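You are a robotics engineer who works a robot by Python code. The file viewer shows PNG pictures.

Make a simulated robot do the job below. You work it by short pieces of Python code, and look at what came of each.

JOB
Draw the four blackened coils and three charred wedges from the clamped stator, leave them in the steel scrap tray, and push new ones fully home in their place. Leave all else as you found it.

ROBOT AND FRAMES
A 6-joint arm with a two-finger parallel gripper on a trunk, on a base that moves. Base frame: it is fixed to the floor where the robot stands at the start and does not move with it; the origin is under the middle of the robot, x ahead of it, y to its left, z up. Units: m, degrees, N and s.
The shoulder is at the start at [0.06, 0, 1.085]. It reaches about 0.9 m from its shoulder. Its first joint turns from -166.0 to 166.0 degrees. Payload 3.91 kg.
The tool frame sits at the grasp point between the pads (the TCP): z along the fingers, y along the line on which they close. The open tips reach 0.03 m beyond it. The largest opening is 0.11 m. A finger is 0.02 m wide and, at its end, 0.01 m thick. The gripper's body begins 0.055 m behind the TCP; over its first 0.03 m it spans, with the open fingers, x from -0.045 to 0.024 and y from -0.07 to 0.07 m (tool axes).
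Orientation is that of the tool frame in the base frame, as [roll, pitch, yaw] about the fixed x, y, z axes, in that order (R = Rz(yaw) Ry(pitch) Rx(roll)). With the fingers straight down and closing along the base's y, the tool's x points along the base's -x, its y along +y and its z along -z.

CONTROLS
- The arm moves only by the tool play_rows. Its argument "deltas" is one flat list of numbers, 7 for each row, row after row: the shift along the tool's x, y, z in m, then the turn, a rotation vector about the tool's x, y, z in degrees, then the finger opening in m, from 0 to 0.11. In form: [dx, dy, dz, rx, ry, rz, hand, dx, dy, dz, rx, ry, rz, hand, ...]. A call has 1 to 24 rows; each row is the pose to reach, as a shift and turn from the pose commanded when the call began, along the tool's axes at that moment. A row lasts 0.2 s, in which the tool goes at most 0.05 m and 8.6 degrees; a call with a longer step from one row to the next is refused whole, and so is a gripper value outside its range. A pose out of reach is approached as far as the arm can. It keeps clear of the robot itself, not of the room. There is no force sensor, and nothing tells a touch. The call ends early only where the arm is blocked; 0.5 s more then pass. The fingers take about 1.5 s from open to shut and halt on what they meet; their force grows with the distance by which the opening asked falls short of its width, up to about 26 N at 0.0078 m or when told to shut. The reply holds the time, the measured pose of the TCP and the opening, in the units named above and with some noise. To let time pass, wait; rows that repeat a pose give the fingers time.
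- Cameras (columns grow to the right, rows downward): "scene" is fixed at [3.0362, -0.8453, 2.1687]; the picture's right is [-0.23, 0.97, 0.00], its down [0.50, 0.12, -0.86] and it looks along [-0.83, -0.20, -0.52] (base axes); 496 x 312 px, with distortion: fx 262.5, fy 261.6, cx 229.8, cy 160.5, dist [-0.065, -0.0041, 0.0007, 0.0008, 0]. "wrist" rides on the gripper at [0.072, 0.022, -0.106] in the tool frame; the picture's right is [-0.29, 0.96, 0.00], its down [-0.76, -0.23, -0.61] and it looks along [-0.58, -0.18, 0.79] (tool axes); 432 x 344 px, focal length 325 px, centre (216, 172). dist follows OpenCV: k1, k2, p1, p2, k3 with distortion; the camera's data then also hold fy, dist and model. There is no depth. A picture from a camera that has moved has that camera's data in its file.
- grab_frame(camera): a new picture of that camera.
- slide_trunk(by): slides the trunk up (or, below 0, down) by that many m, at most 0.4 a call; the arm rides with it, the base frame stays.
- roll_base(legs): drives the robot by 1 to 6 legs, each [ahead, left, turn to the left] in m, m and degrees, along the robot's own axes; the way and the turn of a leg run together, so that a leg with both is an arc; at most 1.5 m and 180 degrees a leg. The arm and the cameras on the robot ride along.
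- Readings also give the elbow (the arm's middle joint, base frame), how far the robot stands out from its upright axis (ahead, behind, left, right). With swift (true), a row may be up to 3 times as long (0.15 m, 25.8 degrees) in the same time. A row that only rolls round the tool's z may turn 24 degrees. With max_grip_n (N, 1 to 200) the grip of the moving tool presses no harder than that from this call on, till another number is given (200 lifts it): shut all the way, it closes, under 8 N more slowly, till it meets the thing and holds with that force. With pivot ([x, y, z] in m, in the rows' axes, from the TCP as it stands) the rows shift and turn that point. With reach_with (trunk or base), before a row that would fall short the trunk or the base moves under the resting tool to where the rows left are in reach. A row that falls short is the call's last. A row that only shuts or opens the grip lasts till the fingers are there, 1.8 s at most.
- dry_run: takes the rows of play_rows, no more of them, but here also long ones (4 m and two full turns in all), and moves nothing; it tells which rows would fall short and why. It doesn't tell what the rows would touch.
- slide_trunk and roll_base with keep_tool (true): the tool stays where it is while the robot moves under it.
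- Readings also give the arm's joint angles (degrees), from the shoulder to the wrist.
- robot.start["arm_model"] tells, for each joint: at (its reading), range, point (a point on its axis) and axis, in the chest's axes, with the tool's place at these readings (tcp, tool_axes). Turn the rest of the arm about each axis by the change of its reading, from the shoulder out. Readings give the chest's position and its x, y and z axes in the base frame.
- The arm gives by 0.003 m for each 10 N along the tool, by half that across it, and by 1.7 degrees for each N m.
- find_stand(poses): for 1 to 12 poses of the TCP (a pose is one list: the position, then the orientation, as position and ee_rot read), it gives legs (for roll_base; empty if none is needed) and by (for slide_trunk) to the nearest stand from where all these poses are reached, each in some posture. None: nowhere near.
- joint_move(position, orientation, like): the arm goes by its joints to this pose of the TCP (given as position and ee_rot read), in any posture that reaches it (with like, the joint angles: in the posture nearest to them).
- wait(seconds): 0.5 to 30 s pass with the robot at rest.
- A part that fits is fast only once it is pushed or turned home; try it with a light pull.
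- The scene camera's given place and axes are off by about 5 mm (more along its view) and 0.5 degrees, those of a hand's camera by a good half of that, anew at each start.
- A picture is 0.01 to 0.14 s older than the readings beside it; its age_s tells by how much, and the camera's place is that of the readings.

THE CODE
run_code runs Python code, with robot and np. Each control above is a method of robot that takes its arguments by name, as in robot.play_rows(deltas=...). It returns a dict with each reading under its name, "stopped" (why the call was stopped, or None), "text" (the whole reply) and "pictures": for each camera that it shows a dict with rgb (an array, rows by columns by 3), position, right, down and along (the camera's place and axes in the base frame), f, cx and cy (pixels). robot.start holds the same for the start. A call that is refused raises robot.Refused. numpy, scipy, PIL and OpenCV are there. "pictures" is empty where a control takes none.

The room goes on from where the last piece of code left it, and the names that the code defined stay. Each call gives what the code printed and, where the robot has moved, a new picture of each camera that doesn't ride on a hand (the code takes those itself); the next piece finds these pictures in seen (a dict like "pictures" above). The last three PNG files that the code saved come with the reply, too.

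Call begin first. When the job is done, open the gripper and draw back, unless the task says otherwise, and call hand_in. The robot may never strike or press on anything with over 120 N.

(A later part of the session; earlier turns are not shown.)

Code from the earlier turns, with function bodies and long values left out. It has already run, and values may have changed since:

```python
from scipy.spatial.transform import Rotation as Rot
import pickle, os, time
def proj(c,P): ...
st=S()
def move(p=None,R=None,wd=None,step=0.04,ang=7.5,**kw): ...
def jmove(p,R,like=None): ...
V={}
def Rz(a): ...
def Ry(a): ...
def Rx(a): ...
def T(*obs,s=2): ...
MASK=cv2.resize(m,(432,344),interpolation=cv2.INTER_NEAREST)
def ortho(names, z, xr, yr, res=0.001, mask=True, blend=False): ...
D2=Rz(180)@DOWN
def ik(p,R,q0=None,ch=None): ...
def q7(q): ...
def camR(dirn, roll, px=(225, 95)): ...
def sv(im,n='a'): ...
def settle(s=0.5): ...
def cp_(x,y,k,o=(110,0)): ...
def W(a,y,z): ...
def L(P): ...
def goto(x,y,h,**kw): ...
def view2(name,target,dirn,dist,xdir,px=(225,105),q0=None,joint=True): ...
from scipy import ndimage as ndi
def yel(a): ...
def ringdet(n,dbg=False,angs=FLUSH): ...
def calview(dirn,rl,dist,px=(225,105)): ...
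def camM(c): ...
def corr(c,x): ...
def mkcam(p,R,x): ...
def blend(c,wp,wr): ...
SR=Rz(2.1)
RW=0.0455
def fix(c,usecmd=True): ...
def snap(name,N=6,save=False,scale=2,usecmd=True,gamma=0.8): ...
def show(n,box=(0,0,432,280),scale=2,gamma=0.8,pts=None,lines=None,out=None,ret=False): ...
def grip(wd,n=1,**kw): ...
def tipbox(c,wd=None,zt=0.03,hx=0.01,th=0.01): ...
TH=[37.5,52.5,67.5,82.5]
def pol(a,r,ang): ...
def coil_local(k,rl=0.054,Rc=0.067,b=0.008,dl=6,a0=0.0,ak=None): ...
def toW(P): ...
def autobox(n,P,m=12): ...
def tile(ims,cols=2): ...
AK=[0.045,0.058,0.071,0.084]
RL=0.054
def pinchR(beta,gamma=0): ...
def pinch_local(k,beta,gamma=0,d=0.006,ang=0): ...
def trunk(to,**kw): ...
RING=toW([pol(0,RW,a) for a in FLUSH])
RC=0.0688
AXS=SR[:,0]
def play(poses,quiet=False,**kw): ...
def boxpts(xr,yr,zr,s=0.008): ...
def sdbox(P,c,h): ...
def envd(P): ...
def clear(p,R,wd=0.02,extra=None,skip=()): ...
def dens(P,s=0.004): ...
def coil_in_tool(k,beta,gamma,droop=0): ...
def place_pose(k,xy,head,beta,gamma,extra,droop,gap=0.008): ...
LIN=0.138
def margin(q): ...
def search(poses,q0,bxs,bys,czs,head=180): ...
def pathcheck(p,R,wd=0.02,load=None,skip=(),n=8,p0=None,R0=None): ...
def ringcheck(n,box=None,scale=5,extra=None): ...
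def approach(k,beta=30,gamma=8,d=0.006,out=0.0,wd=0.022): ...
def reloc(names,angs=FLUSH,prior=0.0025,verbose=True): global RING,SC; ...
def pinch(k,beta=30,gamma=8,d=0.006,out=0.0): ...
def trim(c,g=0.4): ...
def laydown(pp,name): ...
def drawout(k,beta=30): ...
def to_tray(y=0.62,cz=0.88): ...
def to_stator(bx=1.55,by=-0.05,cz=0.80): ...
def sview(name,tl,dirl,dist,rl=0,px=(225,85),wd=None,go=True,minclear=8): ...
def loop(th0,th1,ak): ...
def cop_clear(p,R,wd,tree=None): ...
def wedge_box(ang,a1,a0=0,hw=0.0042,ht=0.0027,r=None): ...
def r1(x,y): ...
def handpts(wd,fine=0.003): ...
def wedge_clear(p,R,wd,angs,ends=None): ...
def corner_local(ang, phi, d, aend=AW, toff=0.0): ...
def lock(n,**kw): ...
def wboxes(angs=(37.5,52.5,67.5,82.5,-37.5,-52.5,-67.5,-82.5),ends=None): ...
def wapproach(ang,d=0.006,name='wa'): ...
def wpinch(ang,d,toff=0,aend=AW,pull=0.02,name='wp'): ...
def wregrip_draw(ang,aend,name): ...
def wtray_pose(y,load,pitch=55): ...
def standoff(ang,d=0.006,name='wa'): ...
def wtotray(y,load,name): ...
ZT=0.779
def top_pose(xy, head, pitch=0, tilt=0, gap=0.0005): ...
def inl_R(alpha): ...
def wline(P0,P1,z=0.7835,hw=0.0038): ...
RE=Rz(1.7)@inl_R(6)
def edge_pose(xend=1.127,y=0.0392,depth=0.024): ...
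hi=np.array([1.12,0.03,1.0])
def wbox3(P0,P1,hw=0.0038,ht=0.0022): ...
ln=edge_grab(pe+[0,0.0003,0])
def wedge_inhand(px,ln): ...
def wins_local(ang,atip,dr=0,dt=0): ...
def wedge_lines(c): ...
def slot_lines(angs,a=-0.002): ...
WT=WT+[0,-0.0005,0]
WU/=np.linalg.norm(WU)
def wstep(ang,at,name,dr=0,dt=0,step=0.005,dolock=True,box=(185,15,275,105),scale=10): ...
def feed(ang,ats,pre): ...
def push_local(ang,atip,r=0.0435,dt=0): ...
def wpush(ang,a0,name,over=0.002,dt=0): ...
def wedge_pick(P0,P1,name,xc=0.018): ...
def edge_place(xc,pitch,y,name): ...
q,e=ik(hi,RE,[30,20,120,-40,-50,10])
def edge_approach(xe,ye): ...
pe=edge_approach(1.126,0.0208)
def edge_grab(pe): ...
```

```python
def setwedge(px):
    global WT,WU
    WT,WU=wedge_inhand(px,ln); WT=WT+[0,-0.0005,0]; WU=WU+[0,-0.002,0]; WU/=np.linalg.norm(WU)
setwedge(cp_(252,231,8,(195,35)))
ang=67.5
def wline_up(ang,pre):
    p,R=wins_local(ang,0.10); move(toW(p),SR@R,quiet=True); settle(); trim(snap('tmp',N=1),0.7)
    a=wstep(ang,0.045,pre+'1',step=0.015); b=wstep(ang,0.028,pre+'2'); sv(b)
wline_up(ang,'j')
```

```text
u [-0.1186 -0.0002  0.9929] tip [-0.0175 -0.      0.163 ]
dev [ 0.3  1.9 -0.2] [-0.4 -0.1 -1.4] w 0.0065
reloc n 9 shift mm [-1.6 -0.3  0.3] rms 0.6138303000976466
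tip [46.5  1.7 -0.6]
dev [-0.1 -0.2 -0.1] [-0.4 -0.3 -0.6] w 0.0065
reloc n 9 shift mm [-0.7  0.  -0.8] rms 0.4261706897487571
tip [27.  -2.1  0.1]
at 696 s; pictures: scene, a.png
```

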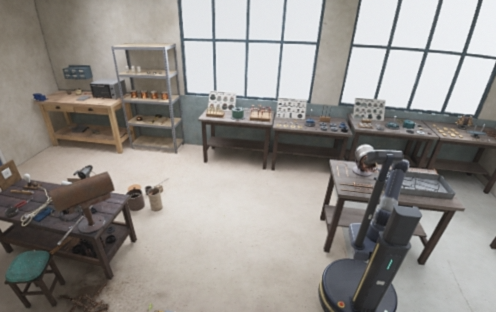

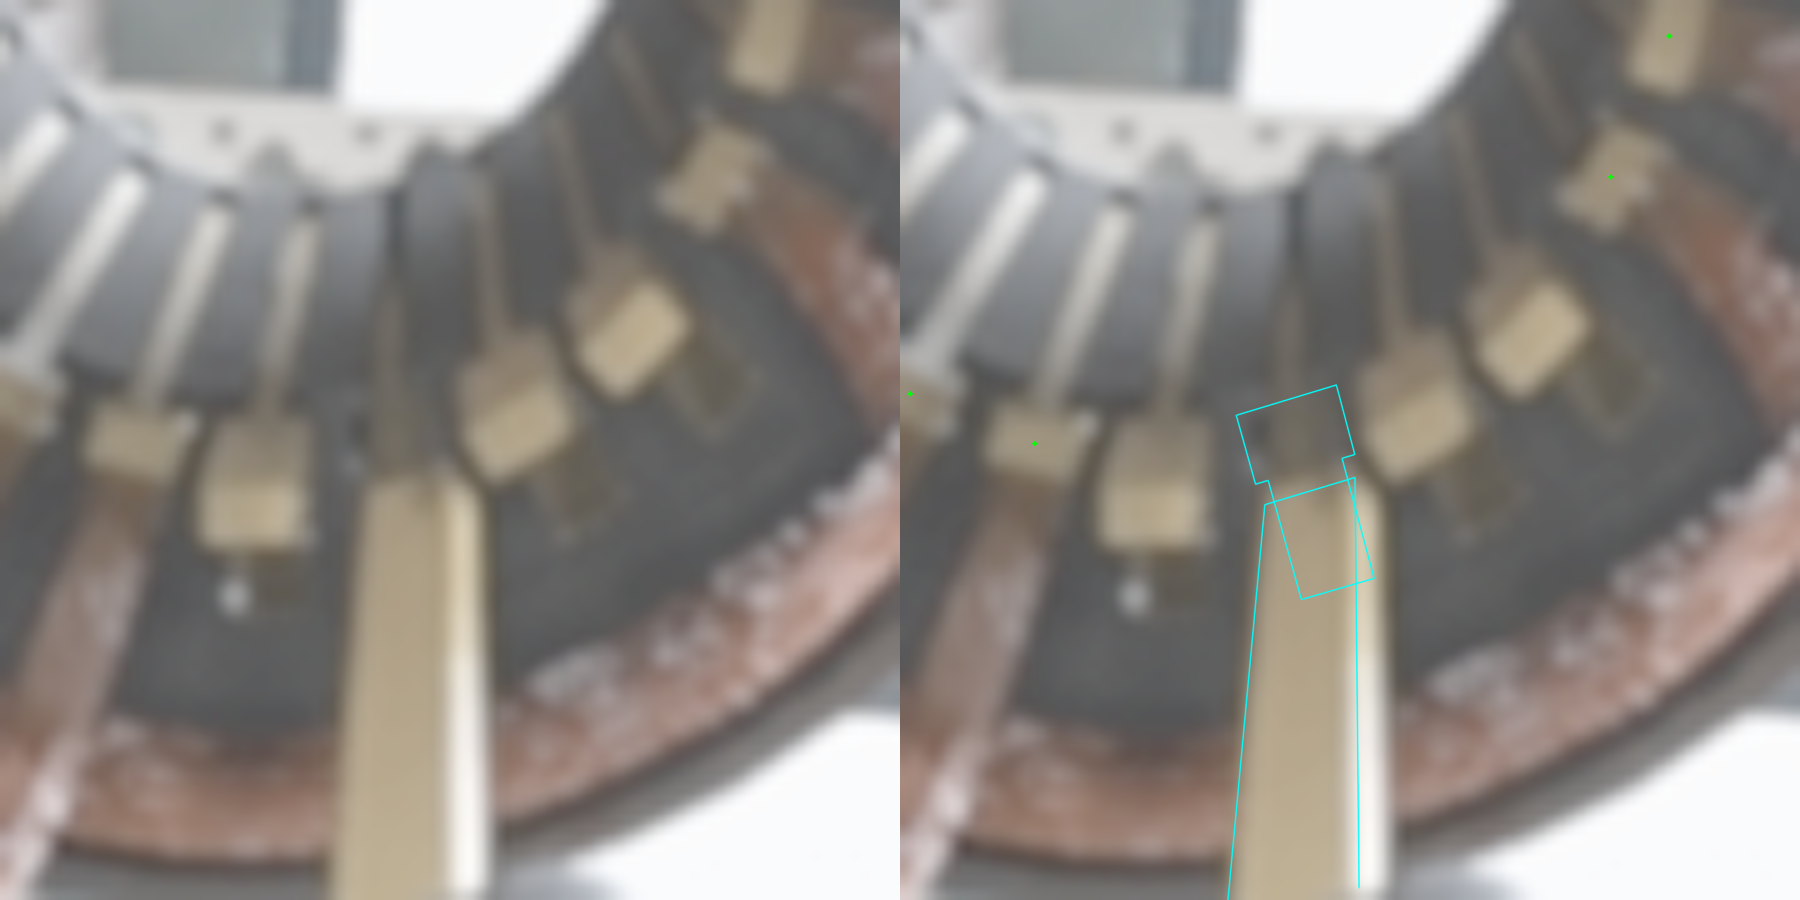

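```python
def wmeasure(name,ang):
    r=settle(); c=snap(name,N=10); reloc([name],verbose=False); e=L(c['P']+c['R']@WT)@Rx(-ang)-[0,0,RW]
    print(name,'tip a,t,r',np.round(e*1e3,1),'w',r['width'],'rot',np.round(np.degrees(Rot.from_matrix(c['R']@st.R.T).as_rotvec()),2)); return e
def wnudge(e,ang,at,g=0.7,step=0.004):
    d=Rx(-ang)@np.array([at-e[0],-g*e[1],-g*e[2]]); move(st.p+SR@d,step=step,quiet=True)
def wshow(name,ang,box=(185,15,275,105),scale=10):
    c=V[name]; return np.hstack([show(name,box=box,scale=scale,gamma=0.5,ret=True),show(name,box=box,scale=scale,gamma=0.5,pts=RING,lines=wedge_lines(c)+slot_lines([ang]),ret=True)])
e=wmeasure('j2',ang)
for i,at in enumerate((0.026,0.012,0.004)):
    wnudge(e,ang,at); e=wmeasure('j3',ang)
sv(wshow('j3',ang))
```

```text
j2 tip a,t,r [27.1 -2.1  0.2] w 0.0065 rot [-0.   -0.01 -0.01]
j3 tip a,t,r [27.1 -1.4 -0.1] w 0.0065 rot [ 0.02  0.04 -0.05]
j3 tip a,t,r [12.3  0.1 -0.3] w 0.0065 rot [ 0.03  0.02 -0.  ]
j3 tip a,t,r [ 4.2 -0.4  0.6] w 0.0065 rot [ 0.04  0.02 -0.02]
at 701 s; pictures: scene, a.png
```

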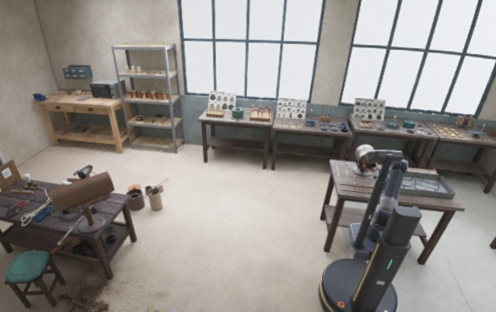

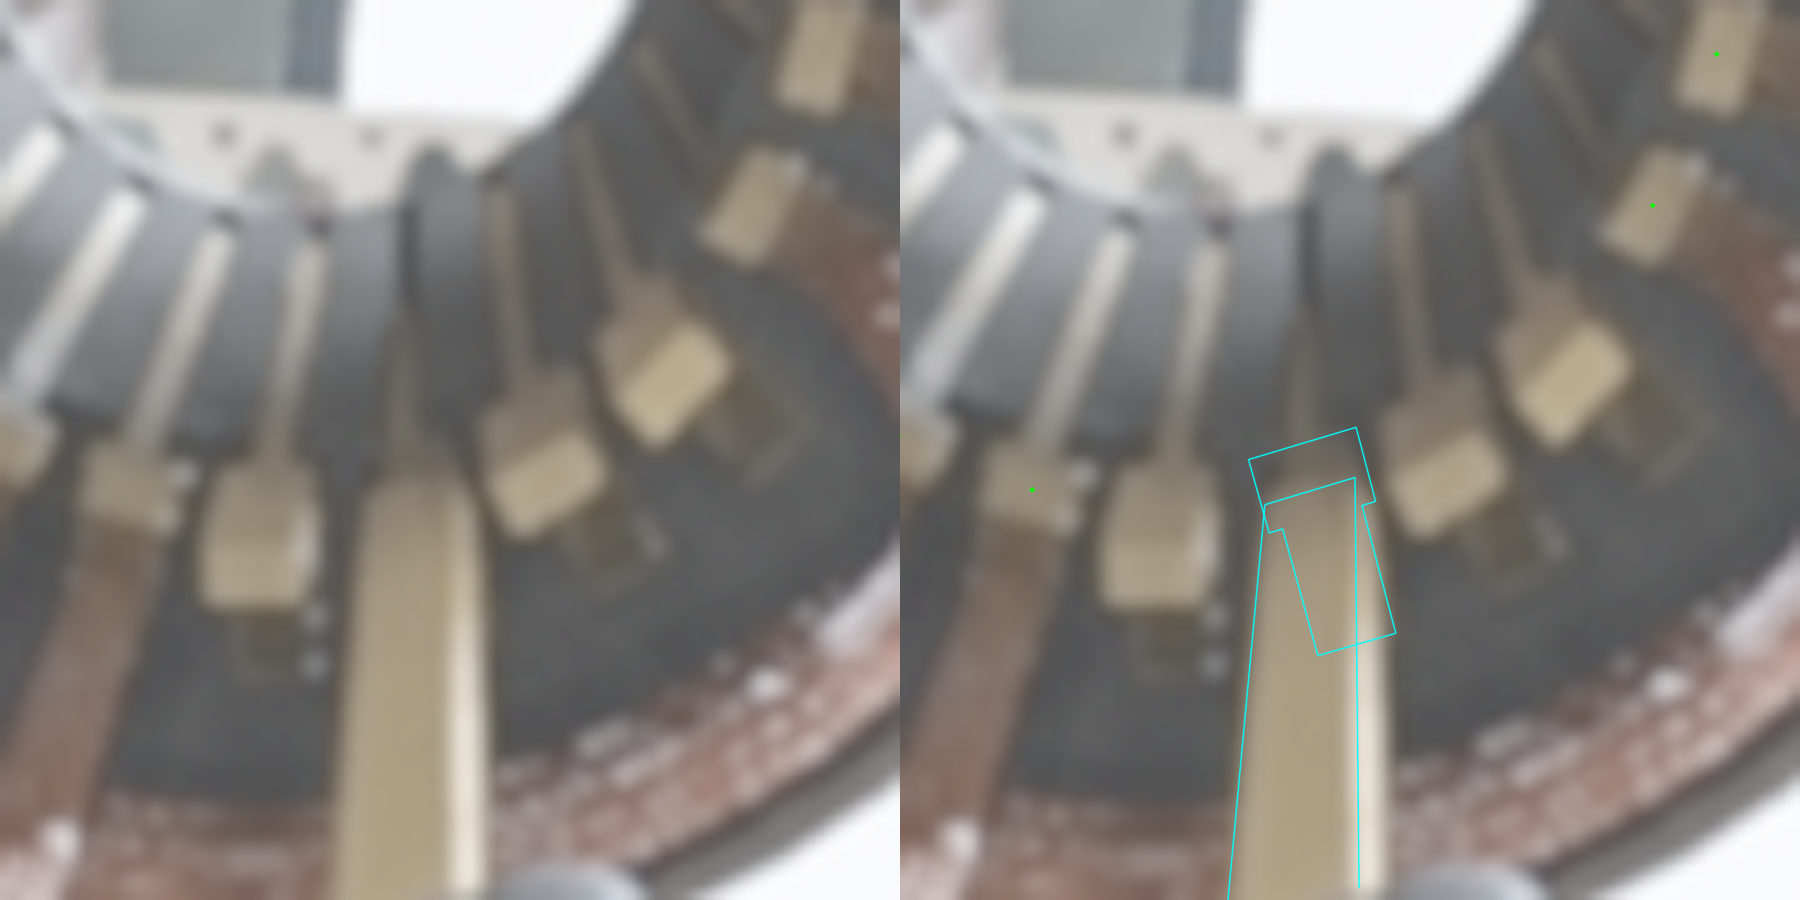

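```python
def wfeed(e,ang,pre):
    wnudge(e,ang,-0.014,g=0.5,step=0.002); e=wmeasure(pre+'4',ang); ims=[show(pre+'4',box=(185,15,285,165),scale=5,gamma=0.5,ret=True)]
    if e[0]<-0.011:
        for at in (-0.045,-0.085):
            wnudge(e,ang,at,g=0.3,step=0.005); e=wmeasure(pre+'5',ang); ims.append(show(pre+'5',box=(185,15,285,165),scale=5,gamma=0.5,ret=True))
    sv(tile(ims,3))
wfeed(e,ang,'j')
```

```text
j4 tip a,t,r [-15.   -0.4   0.5] w 0.0065 rot [ 0.06 -0.15  0.09]
j5 tip a,t,r [-43.5  -0.4   1.1] w 0.0065 rot [ 0.11 -0.14 -0.18]
j5 tip a,t,r [-83.7  -0.7   0. ] w 0.0066 rot [ 0.09  0.   -0.25]
at 709 s; pictures: scene, a.png
```

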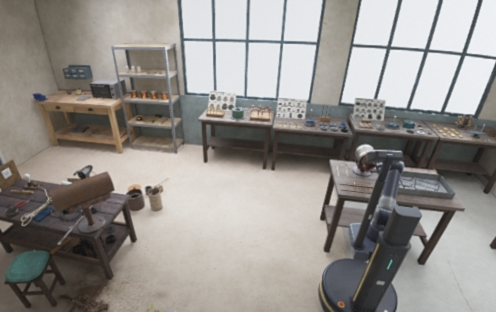

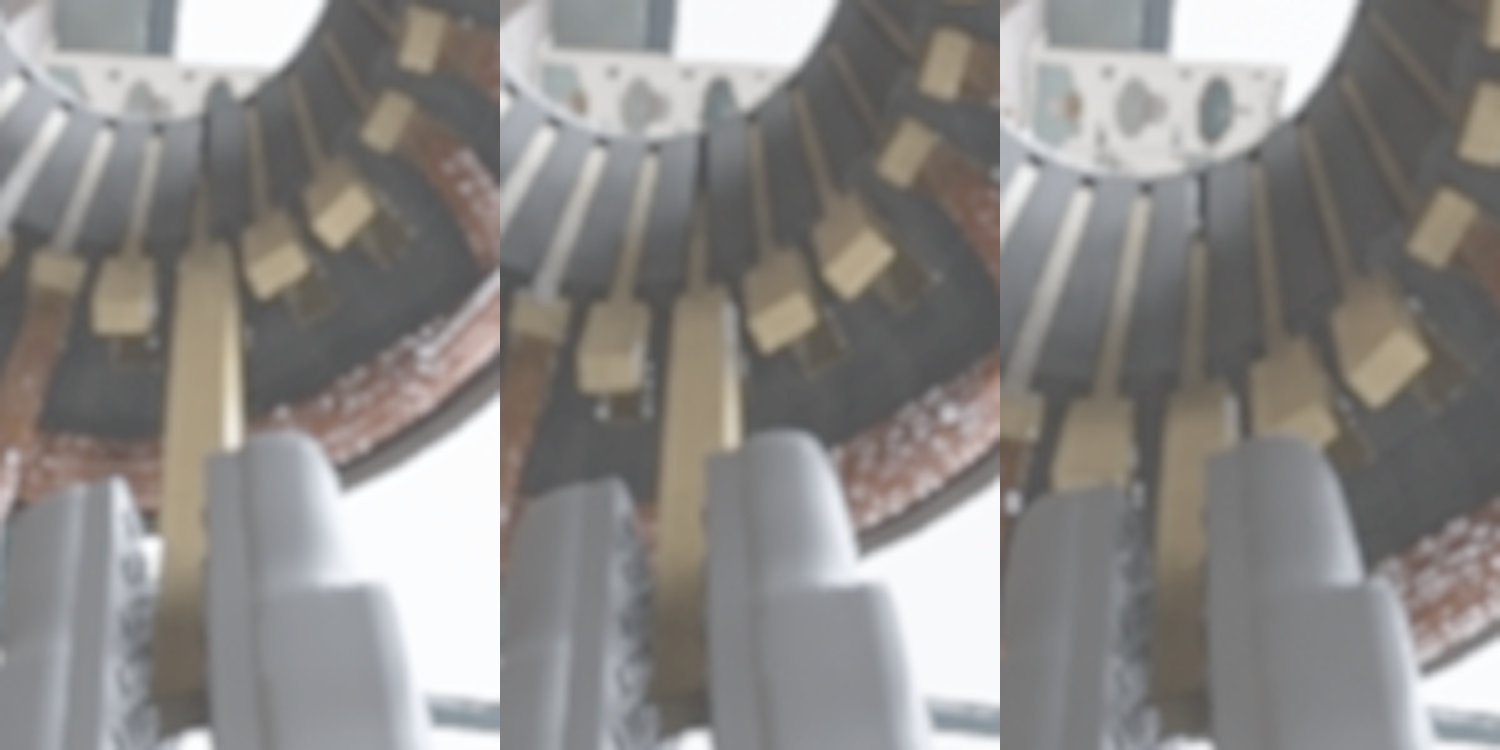

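```python
grip(0.012); settle(); move(st.p+AXS*0.04,step=0.008,quiet=True); settle(); trim(snap('tmp',N=1),0.6)
wpush(67.5,0.086,'u2',dt=-0.002); os.replace('a.png','b.png')
move(st.p+AXS*0.10,quiet=True); move(hi,RE,quiet=True)
pe=edge_approach(1.1245,0.063)
```

```text
reloc n 8 shift mm [-2.7  0.7 -0.7] rms 0.6429273424107594
cop 9.3
a tip 0.03341996214318152 cmd 0.032799999999999996
a tip 0.027074321772472328 cmd 0.0208
reloc n 8 shift mm [-1.  -0.5 -0.3] rms 0.7326863411201299
t 727.7 p [1.1701, 0.0637, 0.7845] e [179.7, 83.9, 1.3] w 0.0219 j [48.5, 64.3, 0.0, 121.8, -49.4, -87.9, -4.1] stop None
at 728 s; pictures: scene, b.png, a.png
```

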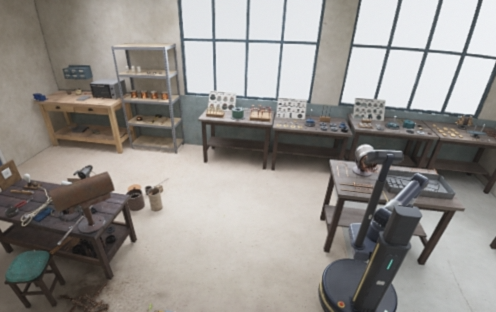

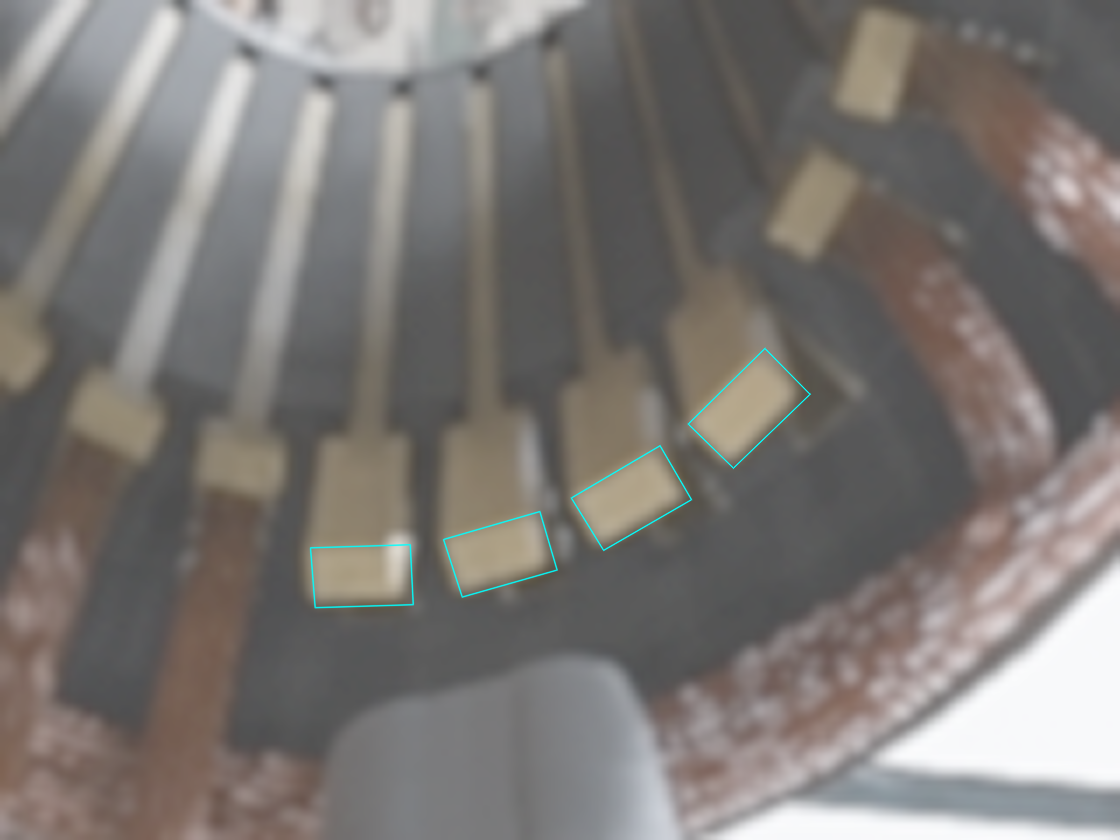

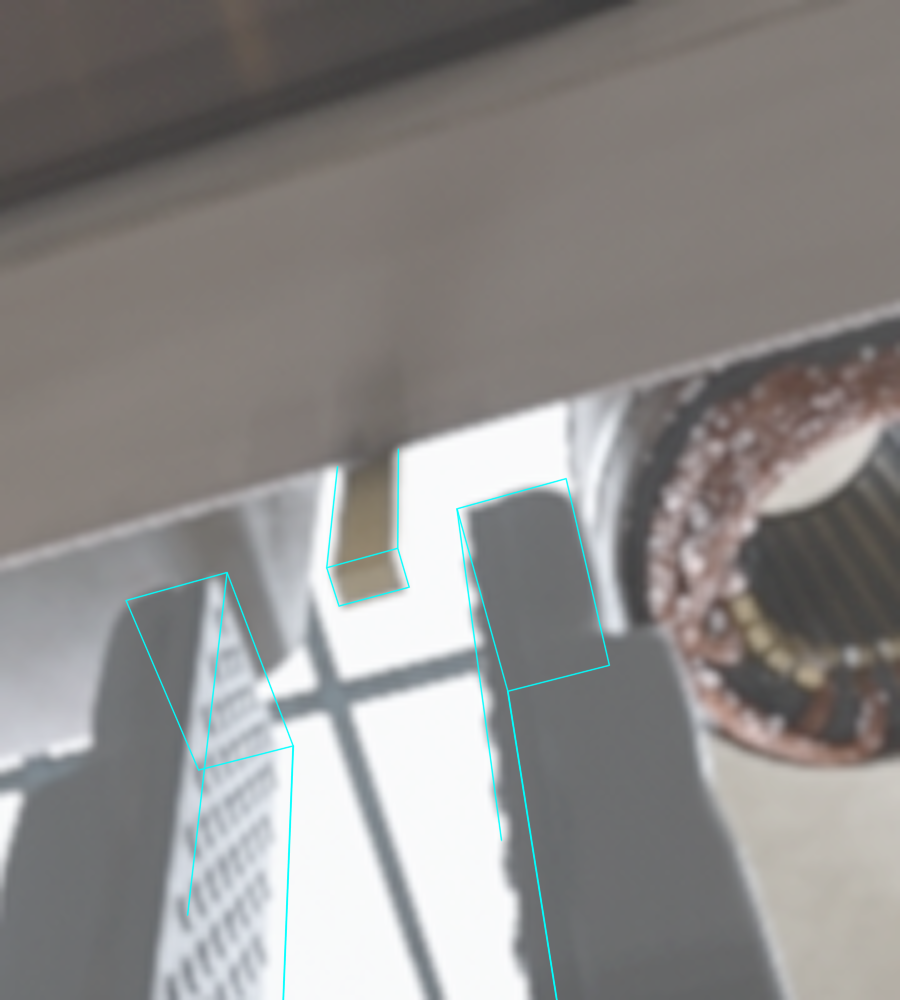

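```python
edge_grab(pe)
```

```text
w 0.0063
t 736.1 p [1.0832, -0.0082, 0.9999] e [-179.8, 83.7, 2.1] w 0.0063 j [25.1, 19.4, 0.0, 121.9, -35.3, -50.2, 21.8] stop None
at 737 s; pictures: scene, a.png
```

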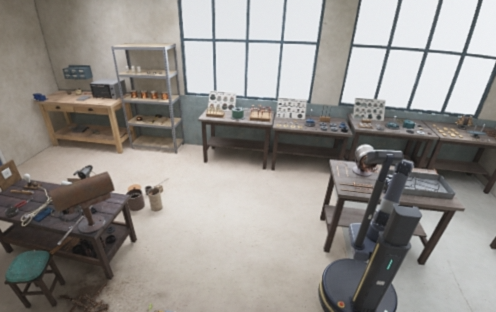

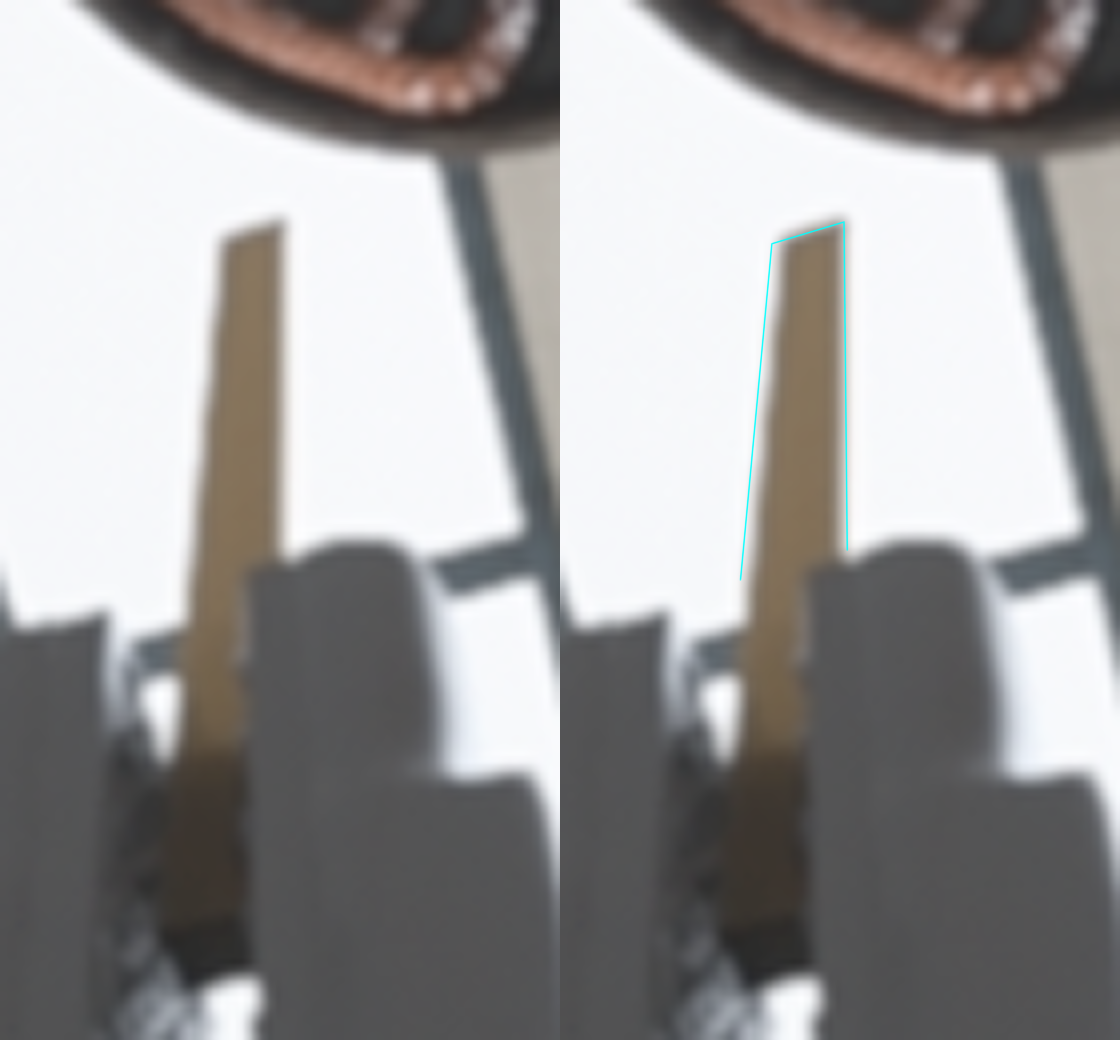

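```python
ln=ln+[0,0,0.002]; setwedge(cp_(253,230,8,(195,35)))
ang=-67.5
p,R=wins_local(ang,0.10); move(toW(p),SR@R,quiet=True); settle(); trim(snap('tmp',N=1),0.7)
p,R=wins_local(ang,0.05); move(toW(p),SR@R,step=0.015,quiet=True); e=wmeasure('k1',ang)
for at in (0.035,0.027,0.012,0.004):
    wnudge(e,ang,at); e=wmeasure('k3',ang)
sv(wshow('k3',ang))
```

```text
u [-0.1225 -0.0003  0.9925] tip [-0.0181 -0.0001  0.1649]
k1 tip a,t,r [49.2 -0.4  0.2] w 0.0063 rot [-0.15  0.02 -0.08]
k3 tip a,t,r [35.3  0.1  0.4] w 0.0063 rot [-0.15 -0.03 -0.07]
k3 tip a,t,r [26.6  0.   0.5] w 0.0063 rot [-0.22 -0.04  0.06]
k3 tip a,t,r [11.6 -0.4 -0.3] w 0.0063 rot [-0.18 -0.07 -0.06]
k3 tip a,t,r [ 4.3 -0.4  0.2] w 0.0063 rot [-0.19 -0.06 -0.05]
at 747 s; pictures: scene, a.png
```

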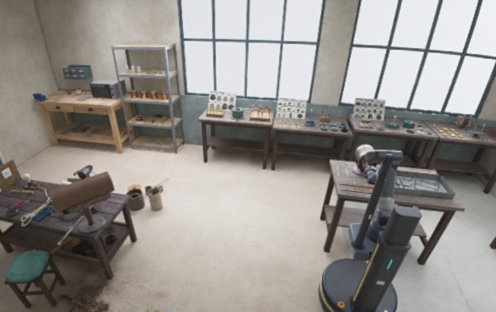

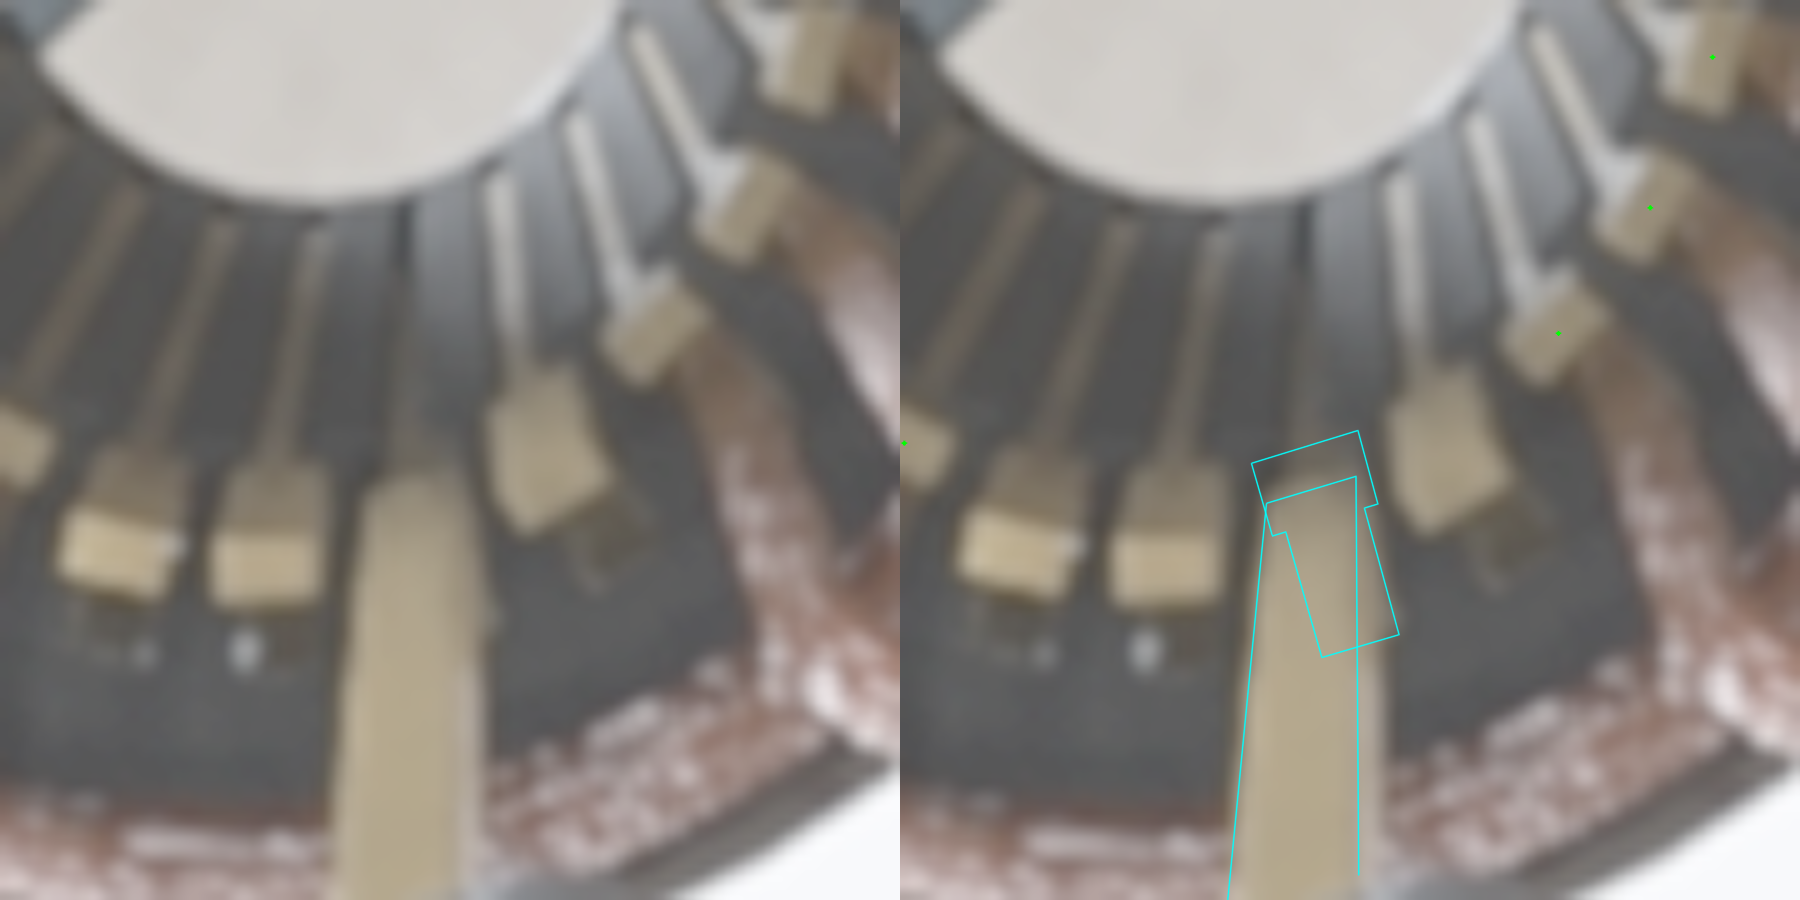

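```python
wfeed(e,ang,'k'); os.replace('a.png','b.png')
e=wmeasure('k6',ang)
if e[0]<-0.08 and st.last['width']>0.005:
    grip(0.012); settle(); move(st.p+AXS*0.04,step=0.008,quiet=True); settle(); trim(snap('tmp',N=1),0.6)
    wpush(-67.5,0.086,'u3',dt=0.002,over=0.001)
```

```text
k4 tip a,t,r [-14.1   0.2   0.1] w 0.0063 rot [-0.21 -0.08 -0.02]
k5 tip a,t,r [-44.6  -0.2   0.3] w 0.0063 rot [-0.13 -0.19  0.17]
k5 tip a,t,r [-84.3  -0.3   1.6] w 0.0063 rot [-0.27 -0.12  0.43]
k6 tip a,t,r [-84.6  -0.2   1.6] w 0.0063 rot [-0.27 -0.12  0.43]
reloc n 7 shift mm [-1.3 -0.5  0.4] rms 0.3788241688159746
cop 9.8
a tip 0.032862602533351645 cmd 0.0338
a tip 0.025616710879457584 cmd 0.0218
reloc n 7 shift mm [-1.3  0.7 -0.2] rms 0.445991166721445
at 768 s; pictures: scene, b.png, a.png
```

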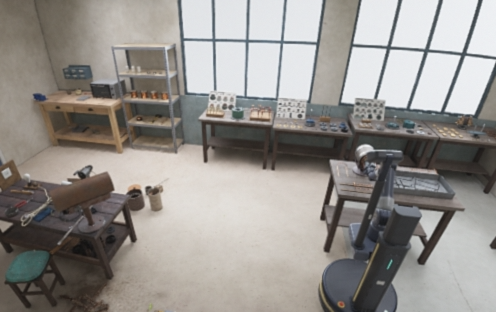

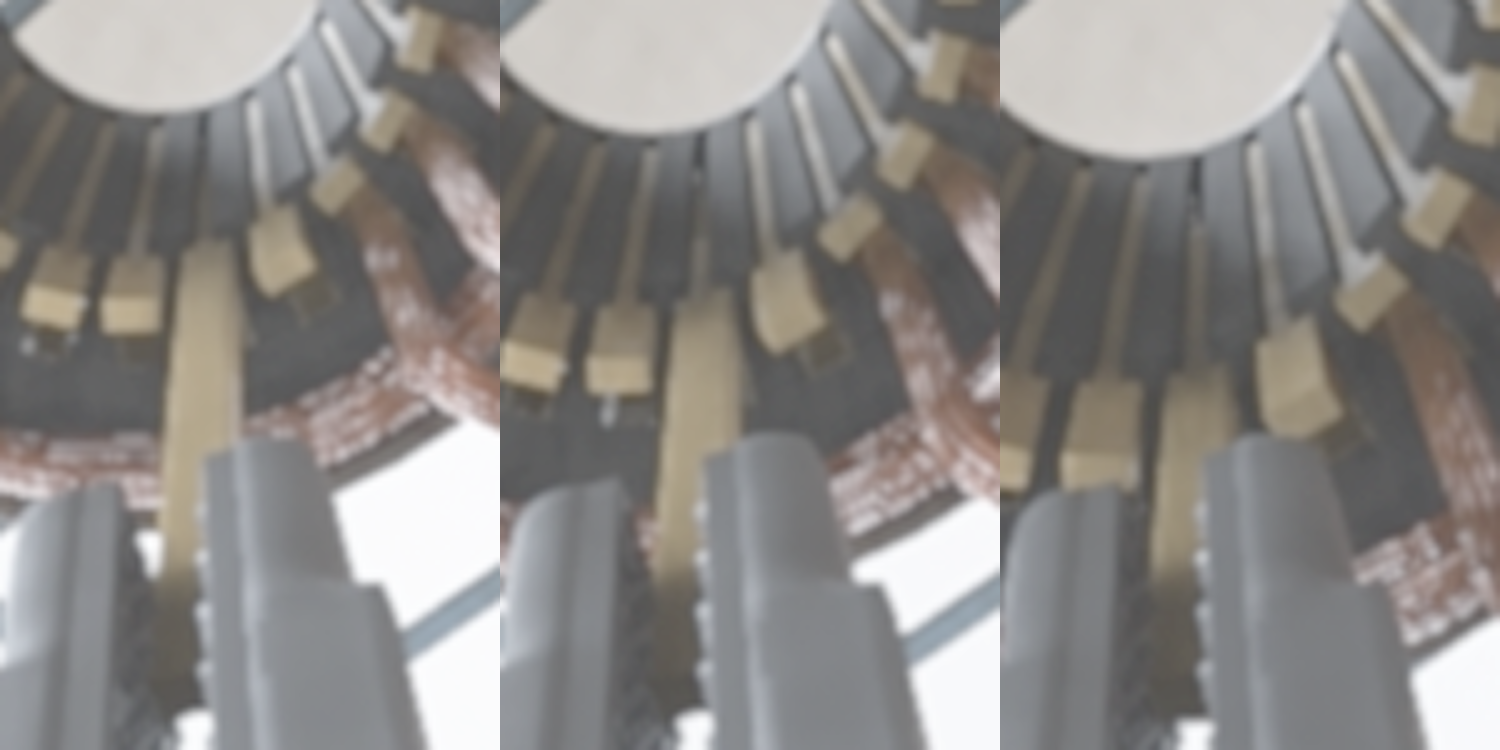

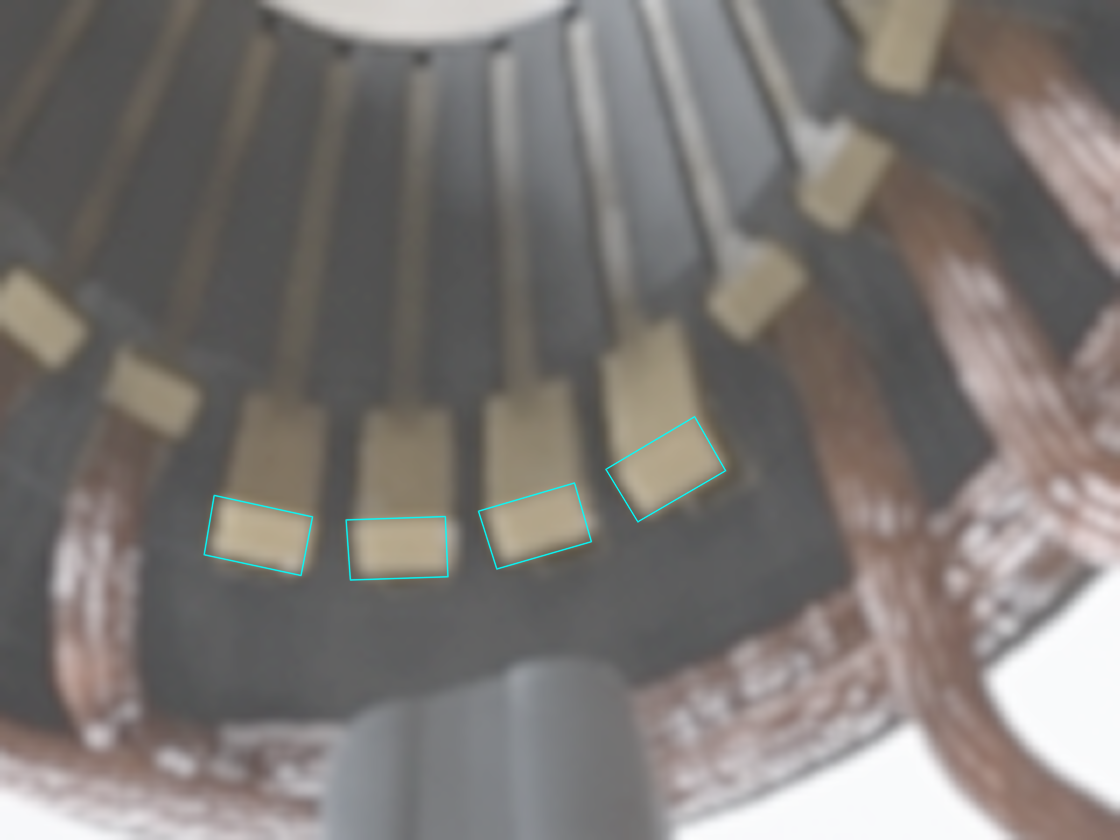

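```python
move(st.p+AXS*0.12,quiet=True); move([1.05,-0.04,1.02],RE,quiet=True)
Rv=Ry(35)@D2; pv=np.array([1.07,-0.05,1.03]); q,e=ik(pv,Rv,[10,10,90,0,50,0]); jmove(pv,Rv,q7(q))
goto(1.54,-0.05,180); trunk(0.82,keep_tool=True)
def cpush(ang,name,over=0.003):
    p,R=corner_local(ang,45,0.0); print('cop',cop_clear(toW(p-[0.003,0,0]),SR@R,0))
    move(toW(p+[0.07,0,0.015]),SR@R,wd=0.0,quiet=True); settle(); trim(snap('tmp',N=1),0.7)
    move(toW(p+[0.014,0,0]),SR@R,step=0.015,quiet=True); settle(); c=snap(name+'a',N=8); reloc([name+'a']); d=L(c['P'])-p; print('off',np.round(d*1e3,1))
    base_=st.p-SR@d; out=[]
    for da in (0.003,0.0,-over):
        move(base_+AXS*da,step=0.002,quiet=True); settle(); c=snap(name+'b',usecmd=False); out.append(round((L(c['P'])-p)[0]*1e3,1))
    print(ang,'edge depth mm for cmd +3,0,-%d:'%(over*1e3),out)
    move(base_+AXS*0.05,step=0.01,quiet=True)
for a_,n in ((37.5,'q1'),(67.5,'q2'),(-67.5,'q3')): cpush(a_,n)
move(st.p+AXS*0.04+[0,0,0.02],quiet=True)
c=sview('w8',[0.015,0.04,0.02],[-1,0.7,-0.25],0.215,px=(225,55)); reloc(['w8']); a=show('w8',box=(150,0,300,115),scale=6,gamma=0.5,ret=True,lines=wboxes())
move(W(0.14,0,0.08),SR@camR([-1,0,-0.2],0,(225,55)),quiet=True)
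c=sview('w9',[0.015,-0.04,0.02],[-1,-0.7,-0.25],0.215,px=(225,55)); reloc(['w9']); b=show('w9',box=(150,0,300,115),scale=6,gamma=0.5,ret=True,lines=wboxes())
sv(np.hstack([a,b]))
```

```text
t 774.3 p [1.0701, -0.0503, 1.0311] e [-179.7, 35.0, 0.2] w 0.0 j [11.6, 11.3, 0.0, 93.5, 10.2, 41.2, -16.8] stop None
base [1.5414, -0.0497, 179.7] None
t 775.7 p [1.0111, 0.0153, 1.0298] e [-179.8, 35.1, -0.4] w 0.0 j [11.6, 11.4, 0.0, 93.4, 10.3, 41.2, -16.9] stop None
chest [1.5392, -0.0586, 0.8184]
t 778.2 p [1.0092, 0.0155, 1.0315] e [-179.7, 35.1, -0.4] w 0.0 j [11.7, 8.3, 0.0, 74.1, 7.6, 63.3, -12.5] stop None
cop 6.9
reloc n 13 shift mm [1.2 0.2 0.4] rms 0.7110387884124342
off [11.7  1.2 -0.7]
37.5 edge depth mm for cmd +3,0,-3: [np.float64(4.4), np.float64(1.2), np.float64(0.7)]
cop 6.9
reloc n 12 shift mm [ 1.   0.3 -1.5] rms 0.5030493735707326
off [14.2 -0.4  2.1]
67.5 edge depth mm for cmd +3,0,-3: [np.float64(3.0), np.float64(1.5), np.float64(0.9)]
cop 6.9
reloc n 10 shift mm [ 0.9  0.2 -0.9] rms 0.40089101723210685
off [13.3 -0.4 -0.2]
-67.5 edge depth mm for cmd +3,0,-3: [np.float64(3.9), np.float64(1.6), np.float64(-0.8)]
w8 tcp [0.0906 0.0041 0.0752] [-11.  29.  61. -49.  48.  61.] 0.0 [(50, 'fing', 'stator'), (96, 'body', 'stator')] copper 24.6
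reloc n 5 shift mm [-0.4  0.9 -1.1] rms 0.40637182437907404
w9 tcp [0.0746 0.0188 0.0752] [ 13.  37.  48.  54.  63. -65.] 0.0 [(36, 'fing', 'stator'), (82, 'body', 'stator')] copper 10.9
reloc n 7 shift mm [-0.6 -0.5 -1.3] rms 0.4887493314570198
at 817 s; pictures: scene, a.png
```

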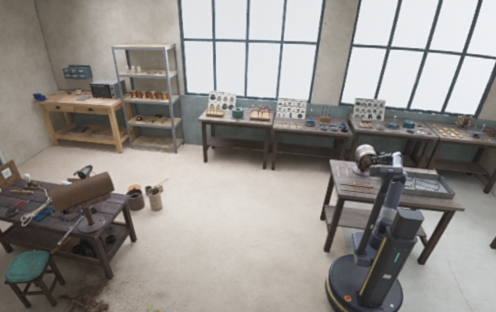

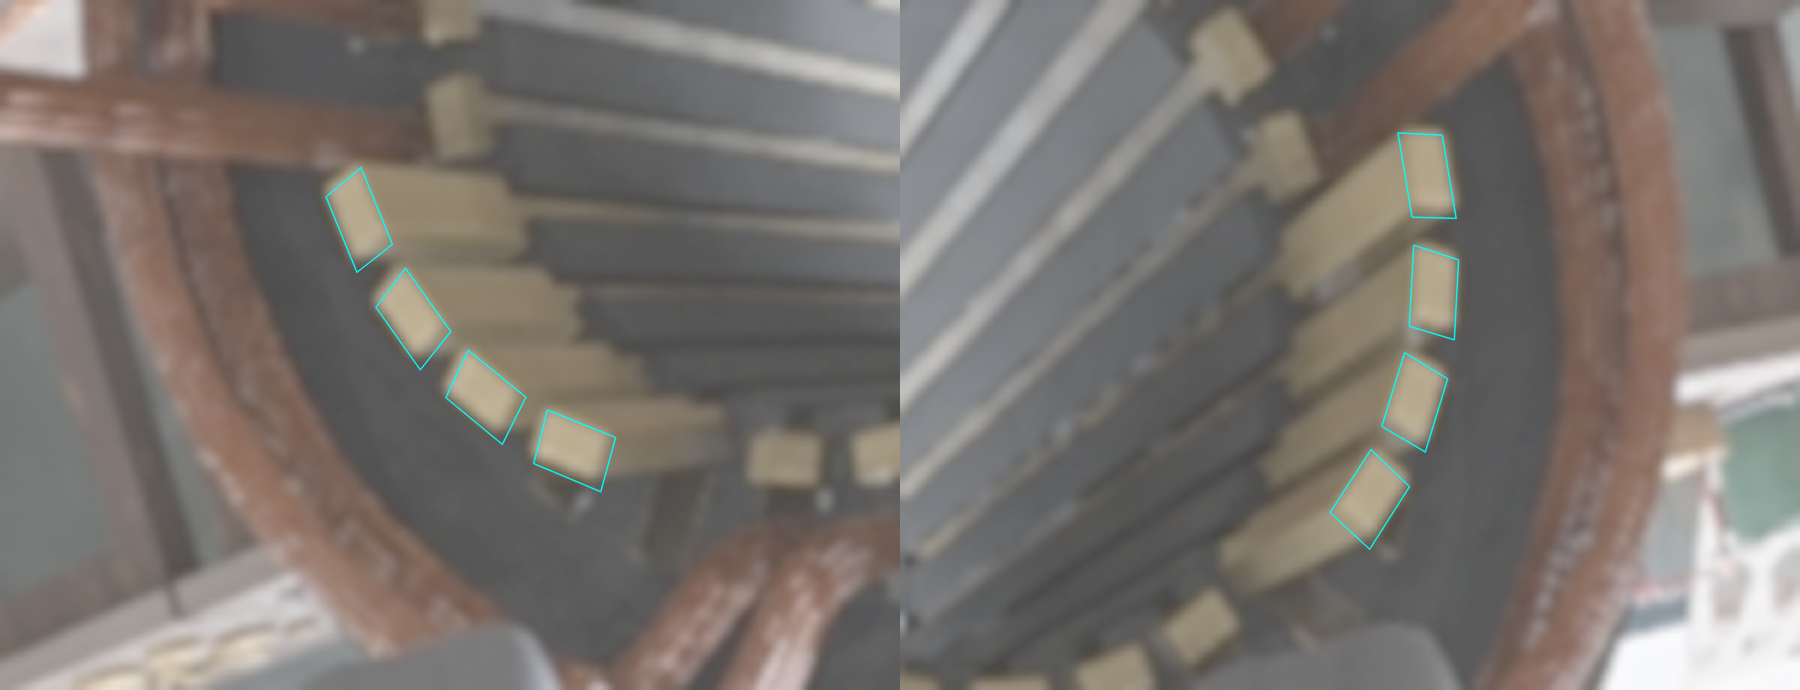

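```python
move(W(0.2,0,0.08),Ry(40)@D2,quiet=True); trunk(0.95,keep_tool=True); goto(1.50,-0.16,180); grip(0.11)
view2('m1',[0.96,-0.15,0.79],[0,0.35,-1],0.30,[0,-1,0],px=(225,100),joint=False); trim(V['m1'],0.7)
view2('m2',[0.96,-0.15,0.79],[-0.5,0.35,-1],0.30,[0,-1,0],px=(225,100),joint=False); trim(V['m2'],0.5)
sv(tile([show(n,scale=2,ret=True) for n in ('m1','m2')]),'b')
sv(tile([ortho([n],0.783,(0.87,1.10),(-0.28,0.02),res=0.0003) for n in ('m1','m2')]))
```

```text
chest [1.5402, -0.0588, 0.9501]
t 821.3 p [0.9577, -0.0551, 1.0266] e [180.0, 40.1, -0.1] w 0.0 j [0.6, 16.7, 0.0, 89.3, 1.7, 34.0, -1.6] stop None
base [1.4994, -0.1596, 179.7] None
t 822.6 p [0.9158, -0.1616, 1.0299] e [179.8, 40.0, -0.3] w 0.0 j [0.8, 16.6, 0.0, 89.2, 1.9, 34.2, -1.8] stop None
t 827.2 p [0.9696, -0.187, 0.9595] e [174.1, -4.8, -90.3] w 0.1098 j [-0.4, 26.3, 0.0, 80.4, 5.7, 67.4, 88.7] stop None
t 829.6 p [1.0452, -0.1816, 0.9386] e [147.3, -5.9, -87.1] w 0.1098 j [2.1, 7.1, 0.0, 115.1, 18.9, 26.6, 71.9] stop None
at 830 s; pictures: scene, b.png
```

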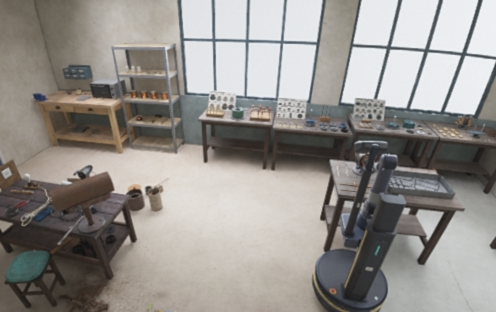

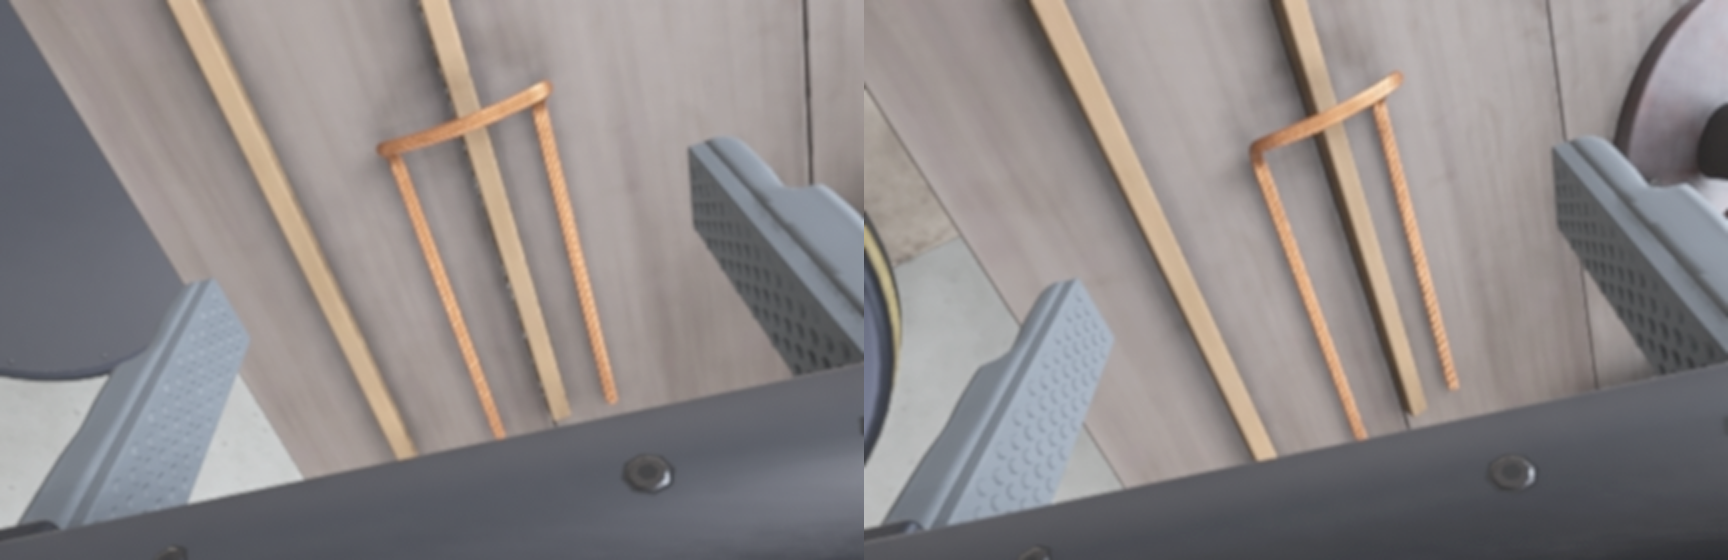

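```python
def copper(c):
    a=c['f32']; R_,G,B=a[...,0],a[...,1],a[...,2]
    s=np.clip(((R_-G)-0.45*(G-B)-6)/(R_+20),0,0.16)/0.16
    return s.astype(np.float32)
def cmodel(k,lin=None,dl=3.0,b=0.010,n=0.003):
    lin=LIN if lin is None else lin; th=TH[k]; ak=AK[k]
    def side(s_): return [pol(-lin,RL,s_*th),pol(ak-b-0.004,RL,s_*th),pol(ak-b*0.45,RL+0.003,s_*th),pol(ak-0.001,RC-0.005,s_*(th-0.5)),pol(ak,RC-0.0005,s_*(th-dl))]
    P=np.array(side(-1)+[pol(ak,RC,t) for t in np.linspace(-th+dl+3,th-dl-3,21)]+side(1)[::-1])
    return dens(P,n)
def lying(k,x,zleg=None):
    # x: crown x,y and heading of the legs; returns R,t mapping coil(stator) frame to world
    R=Rz(x[2]-180); zl=(ZT+0.0035) if zleg is None else zleg
    t=np.array([x[0],x[1],zl])-R@np.array([AK[k],0,RL*np.cos(np.radians(TH[k]))]); return R,t
from scipy.optimize import minimize
def sample(S_,uv): return ndi.map_coordinates(S_,[uv[:,1],uv[:,0]],order=1,mode='constant',cval=0)
def fit_lying(k,names,x0,zleg=None):
    M=cmodel(k); x=np.array(x0,float)
    for sg in (6,3,1.5):
        Ss={n:ndi.gaussian_filter(copper(V[n])*MASK,sg) for n in names}
        def f(d):
            R,t=lying(k,x+d*[0.001,0.001,0.5],zleg); P=M@R.T+t
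            return -sum(sample(Ss[n],proj(V[n],P)).mean() for n in names)
        s=minimize(f,np.zeros(3),method='Nelder-Mead',options=dict(initial_simplex=np.vstack([np.zeros(3),np.eye(3)*sg]),xatol=0.02,fatol=1e-6)); x=x+s.x*[0.001,0.001,0.5]
    print('fit',k,x,round(-s.fun/len(names),3)); return x
x0c=fit_lying(0,['m1','m2'],[0.947,-0.19,91.7]); R_,t_=lying(0,x0c); P=cmodel(0)@R_.T+t_
sv(tile([show(n,box=(170,20,330,230),scale=5,ret=True,lines=[P]) for n in ('m1','m2')]))
T(('m1',570,413),('m2',1426-864,409)); T(('m1',613,402),('m2',1454-864,388))
```

```text
fit 0 [ 0.948  -0.1862 91.3893] 0.789
[ 0.9356 -0.013   0.7902] [[0.1, 0.5], [-0.2, -0.4]]
[ 0.9106 -0.009   0.7854] [[-0.1, -0.3], [0.1, 0.2]]
at 830 s; pictures: a.png
```

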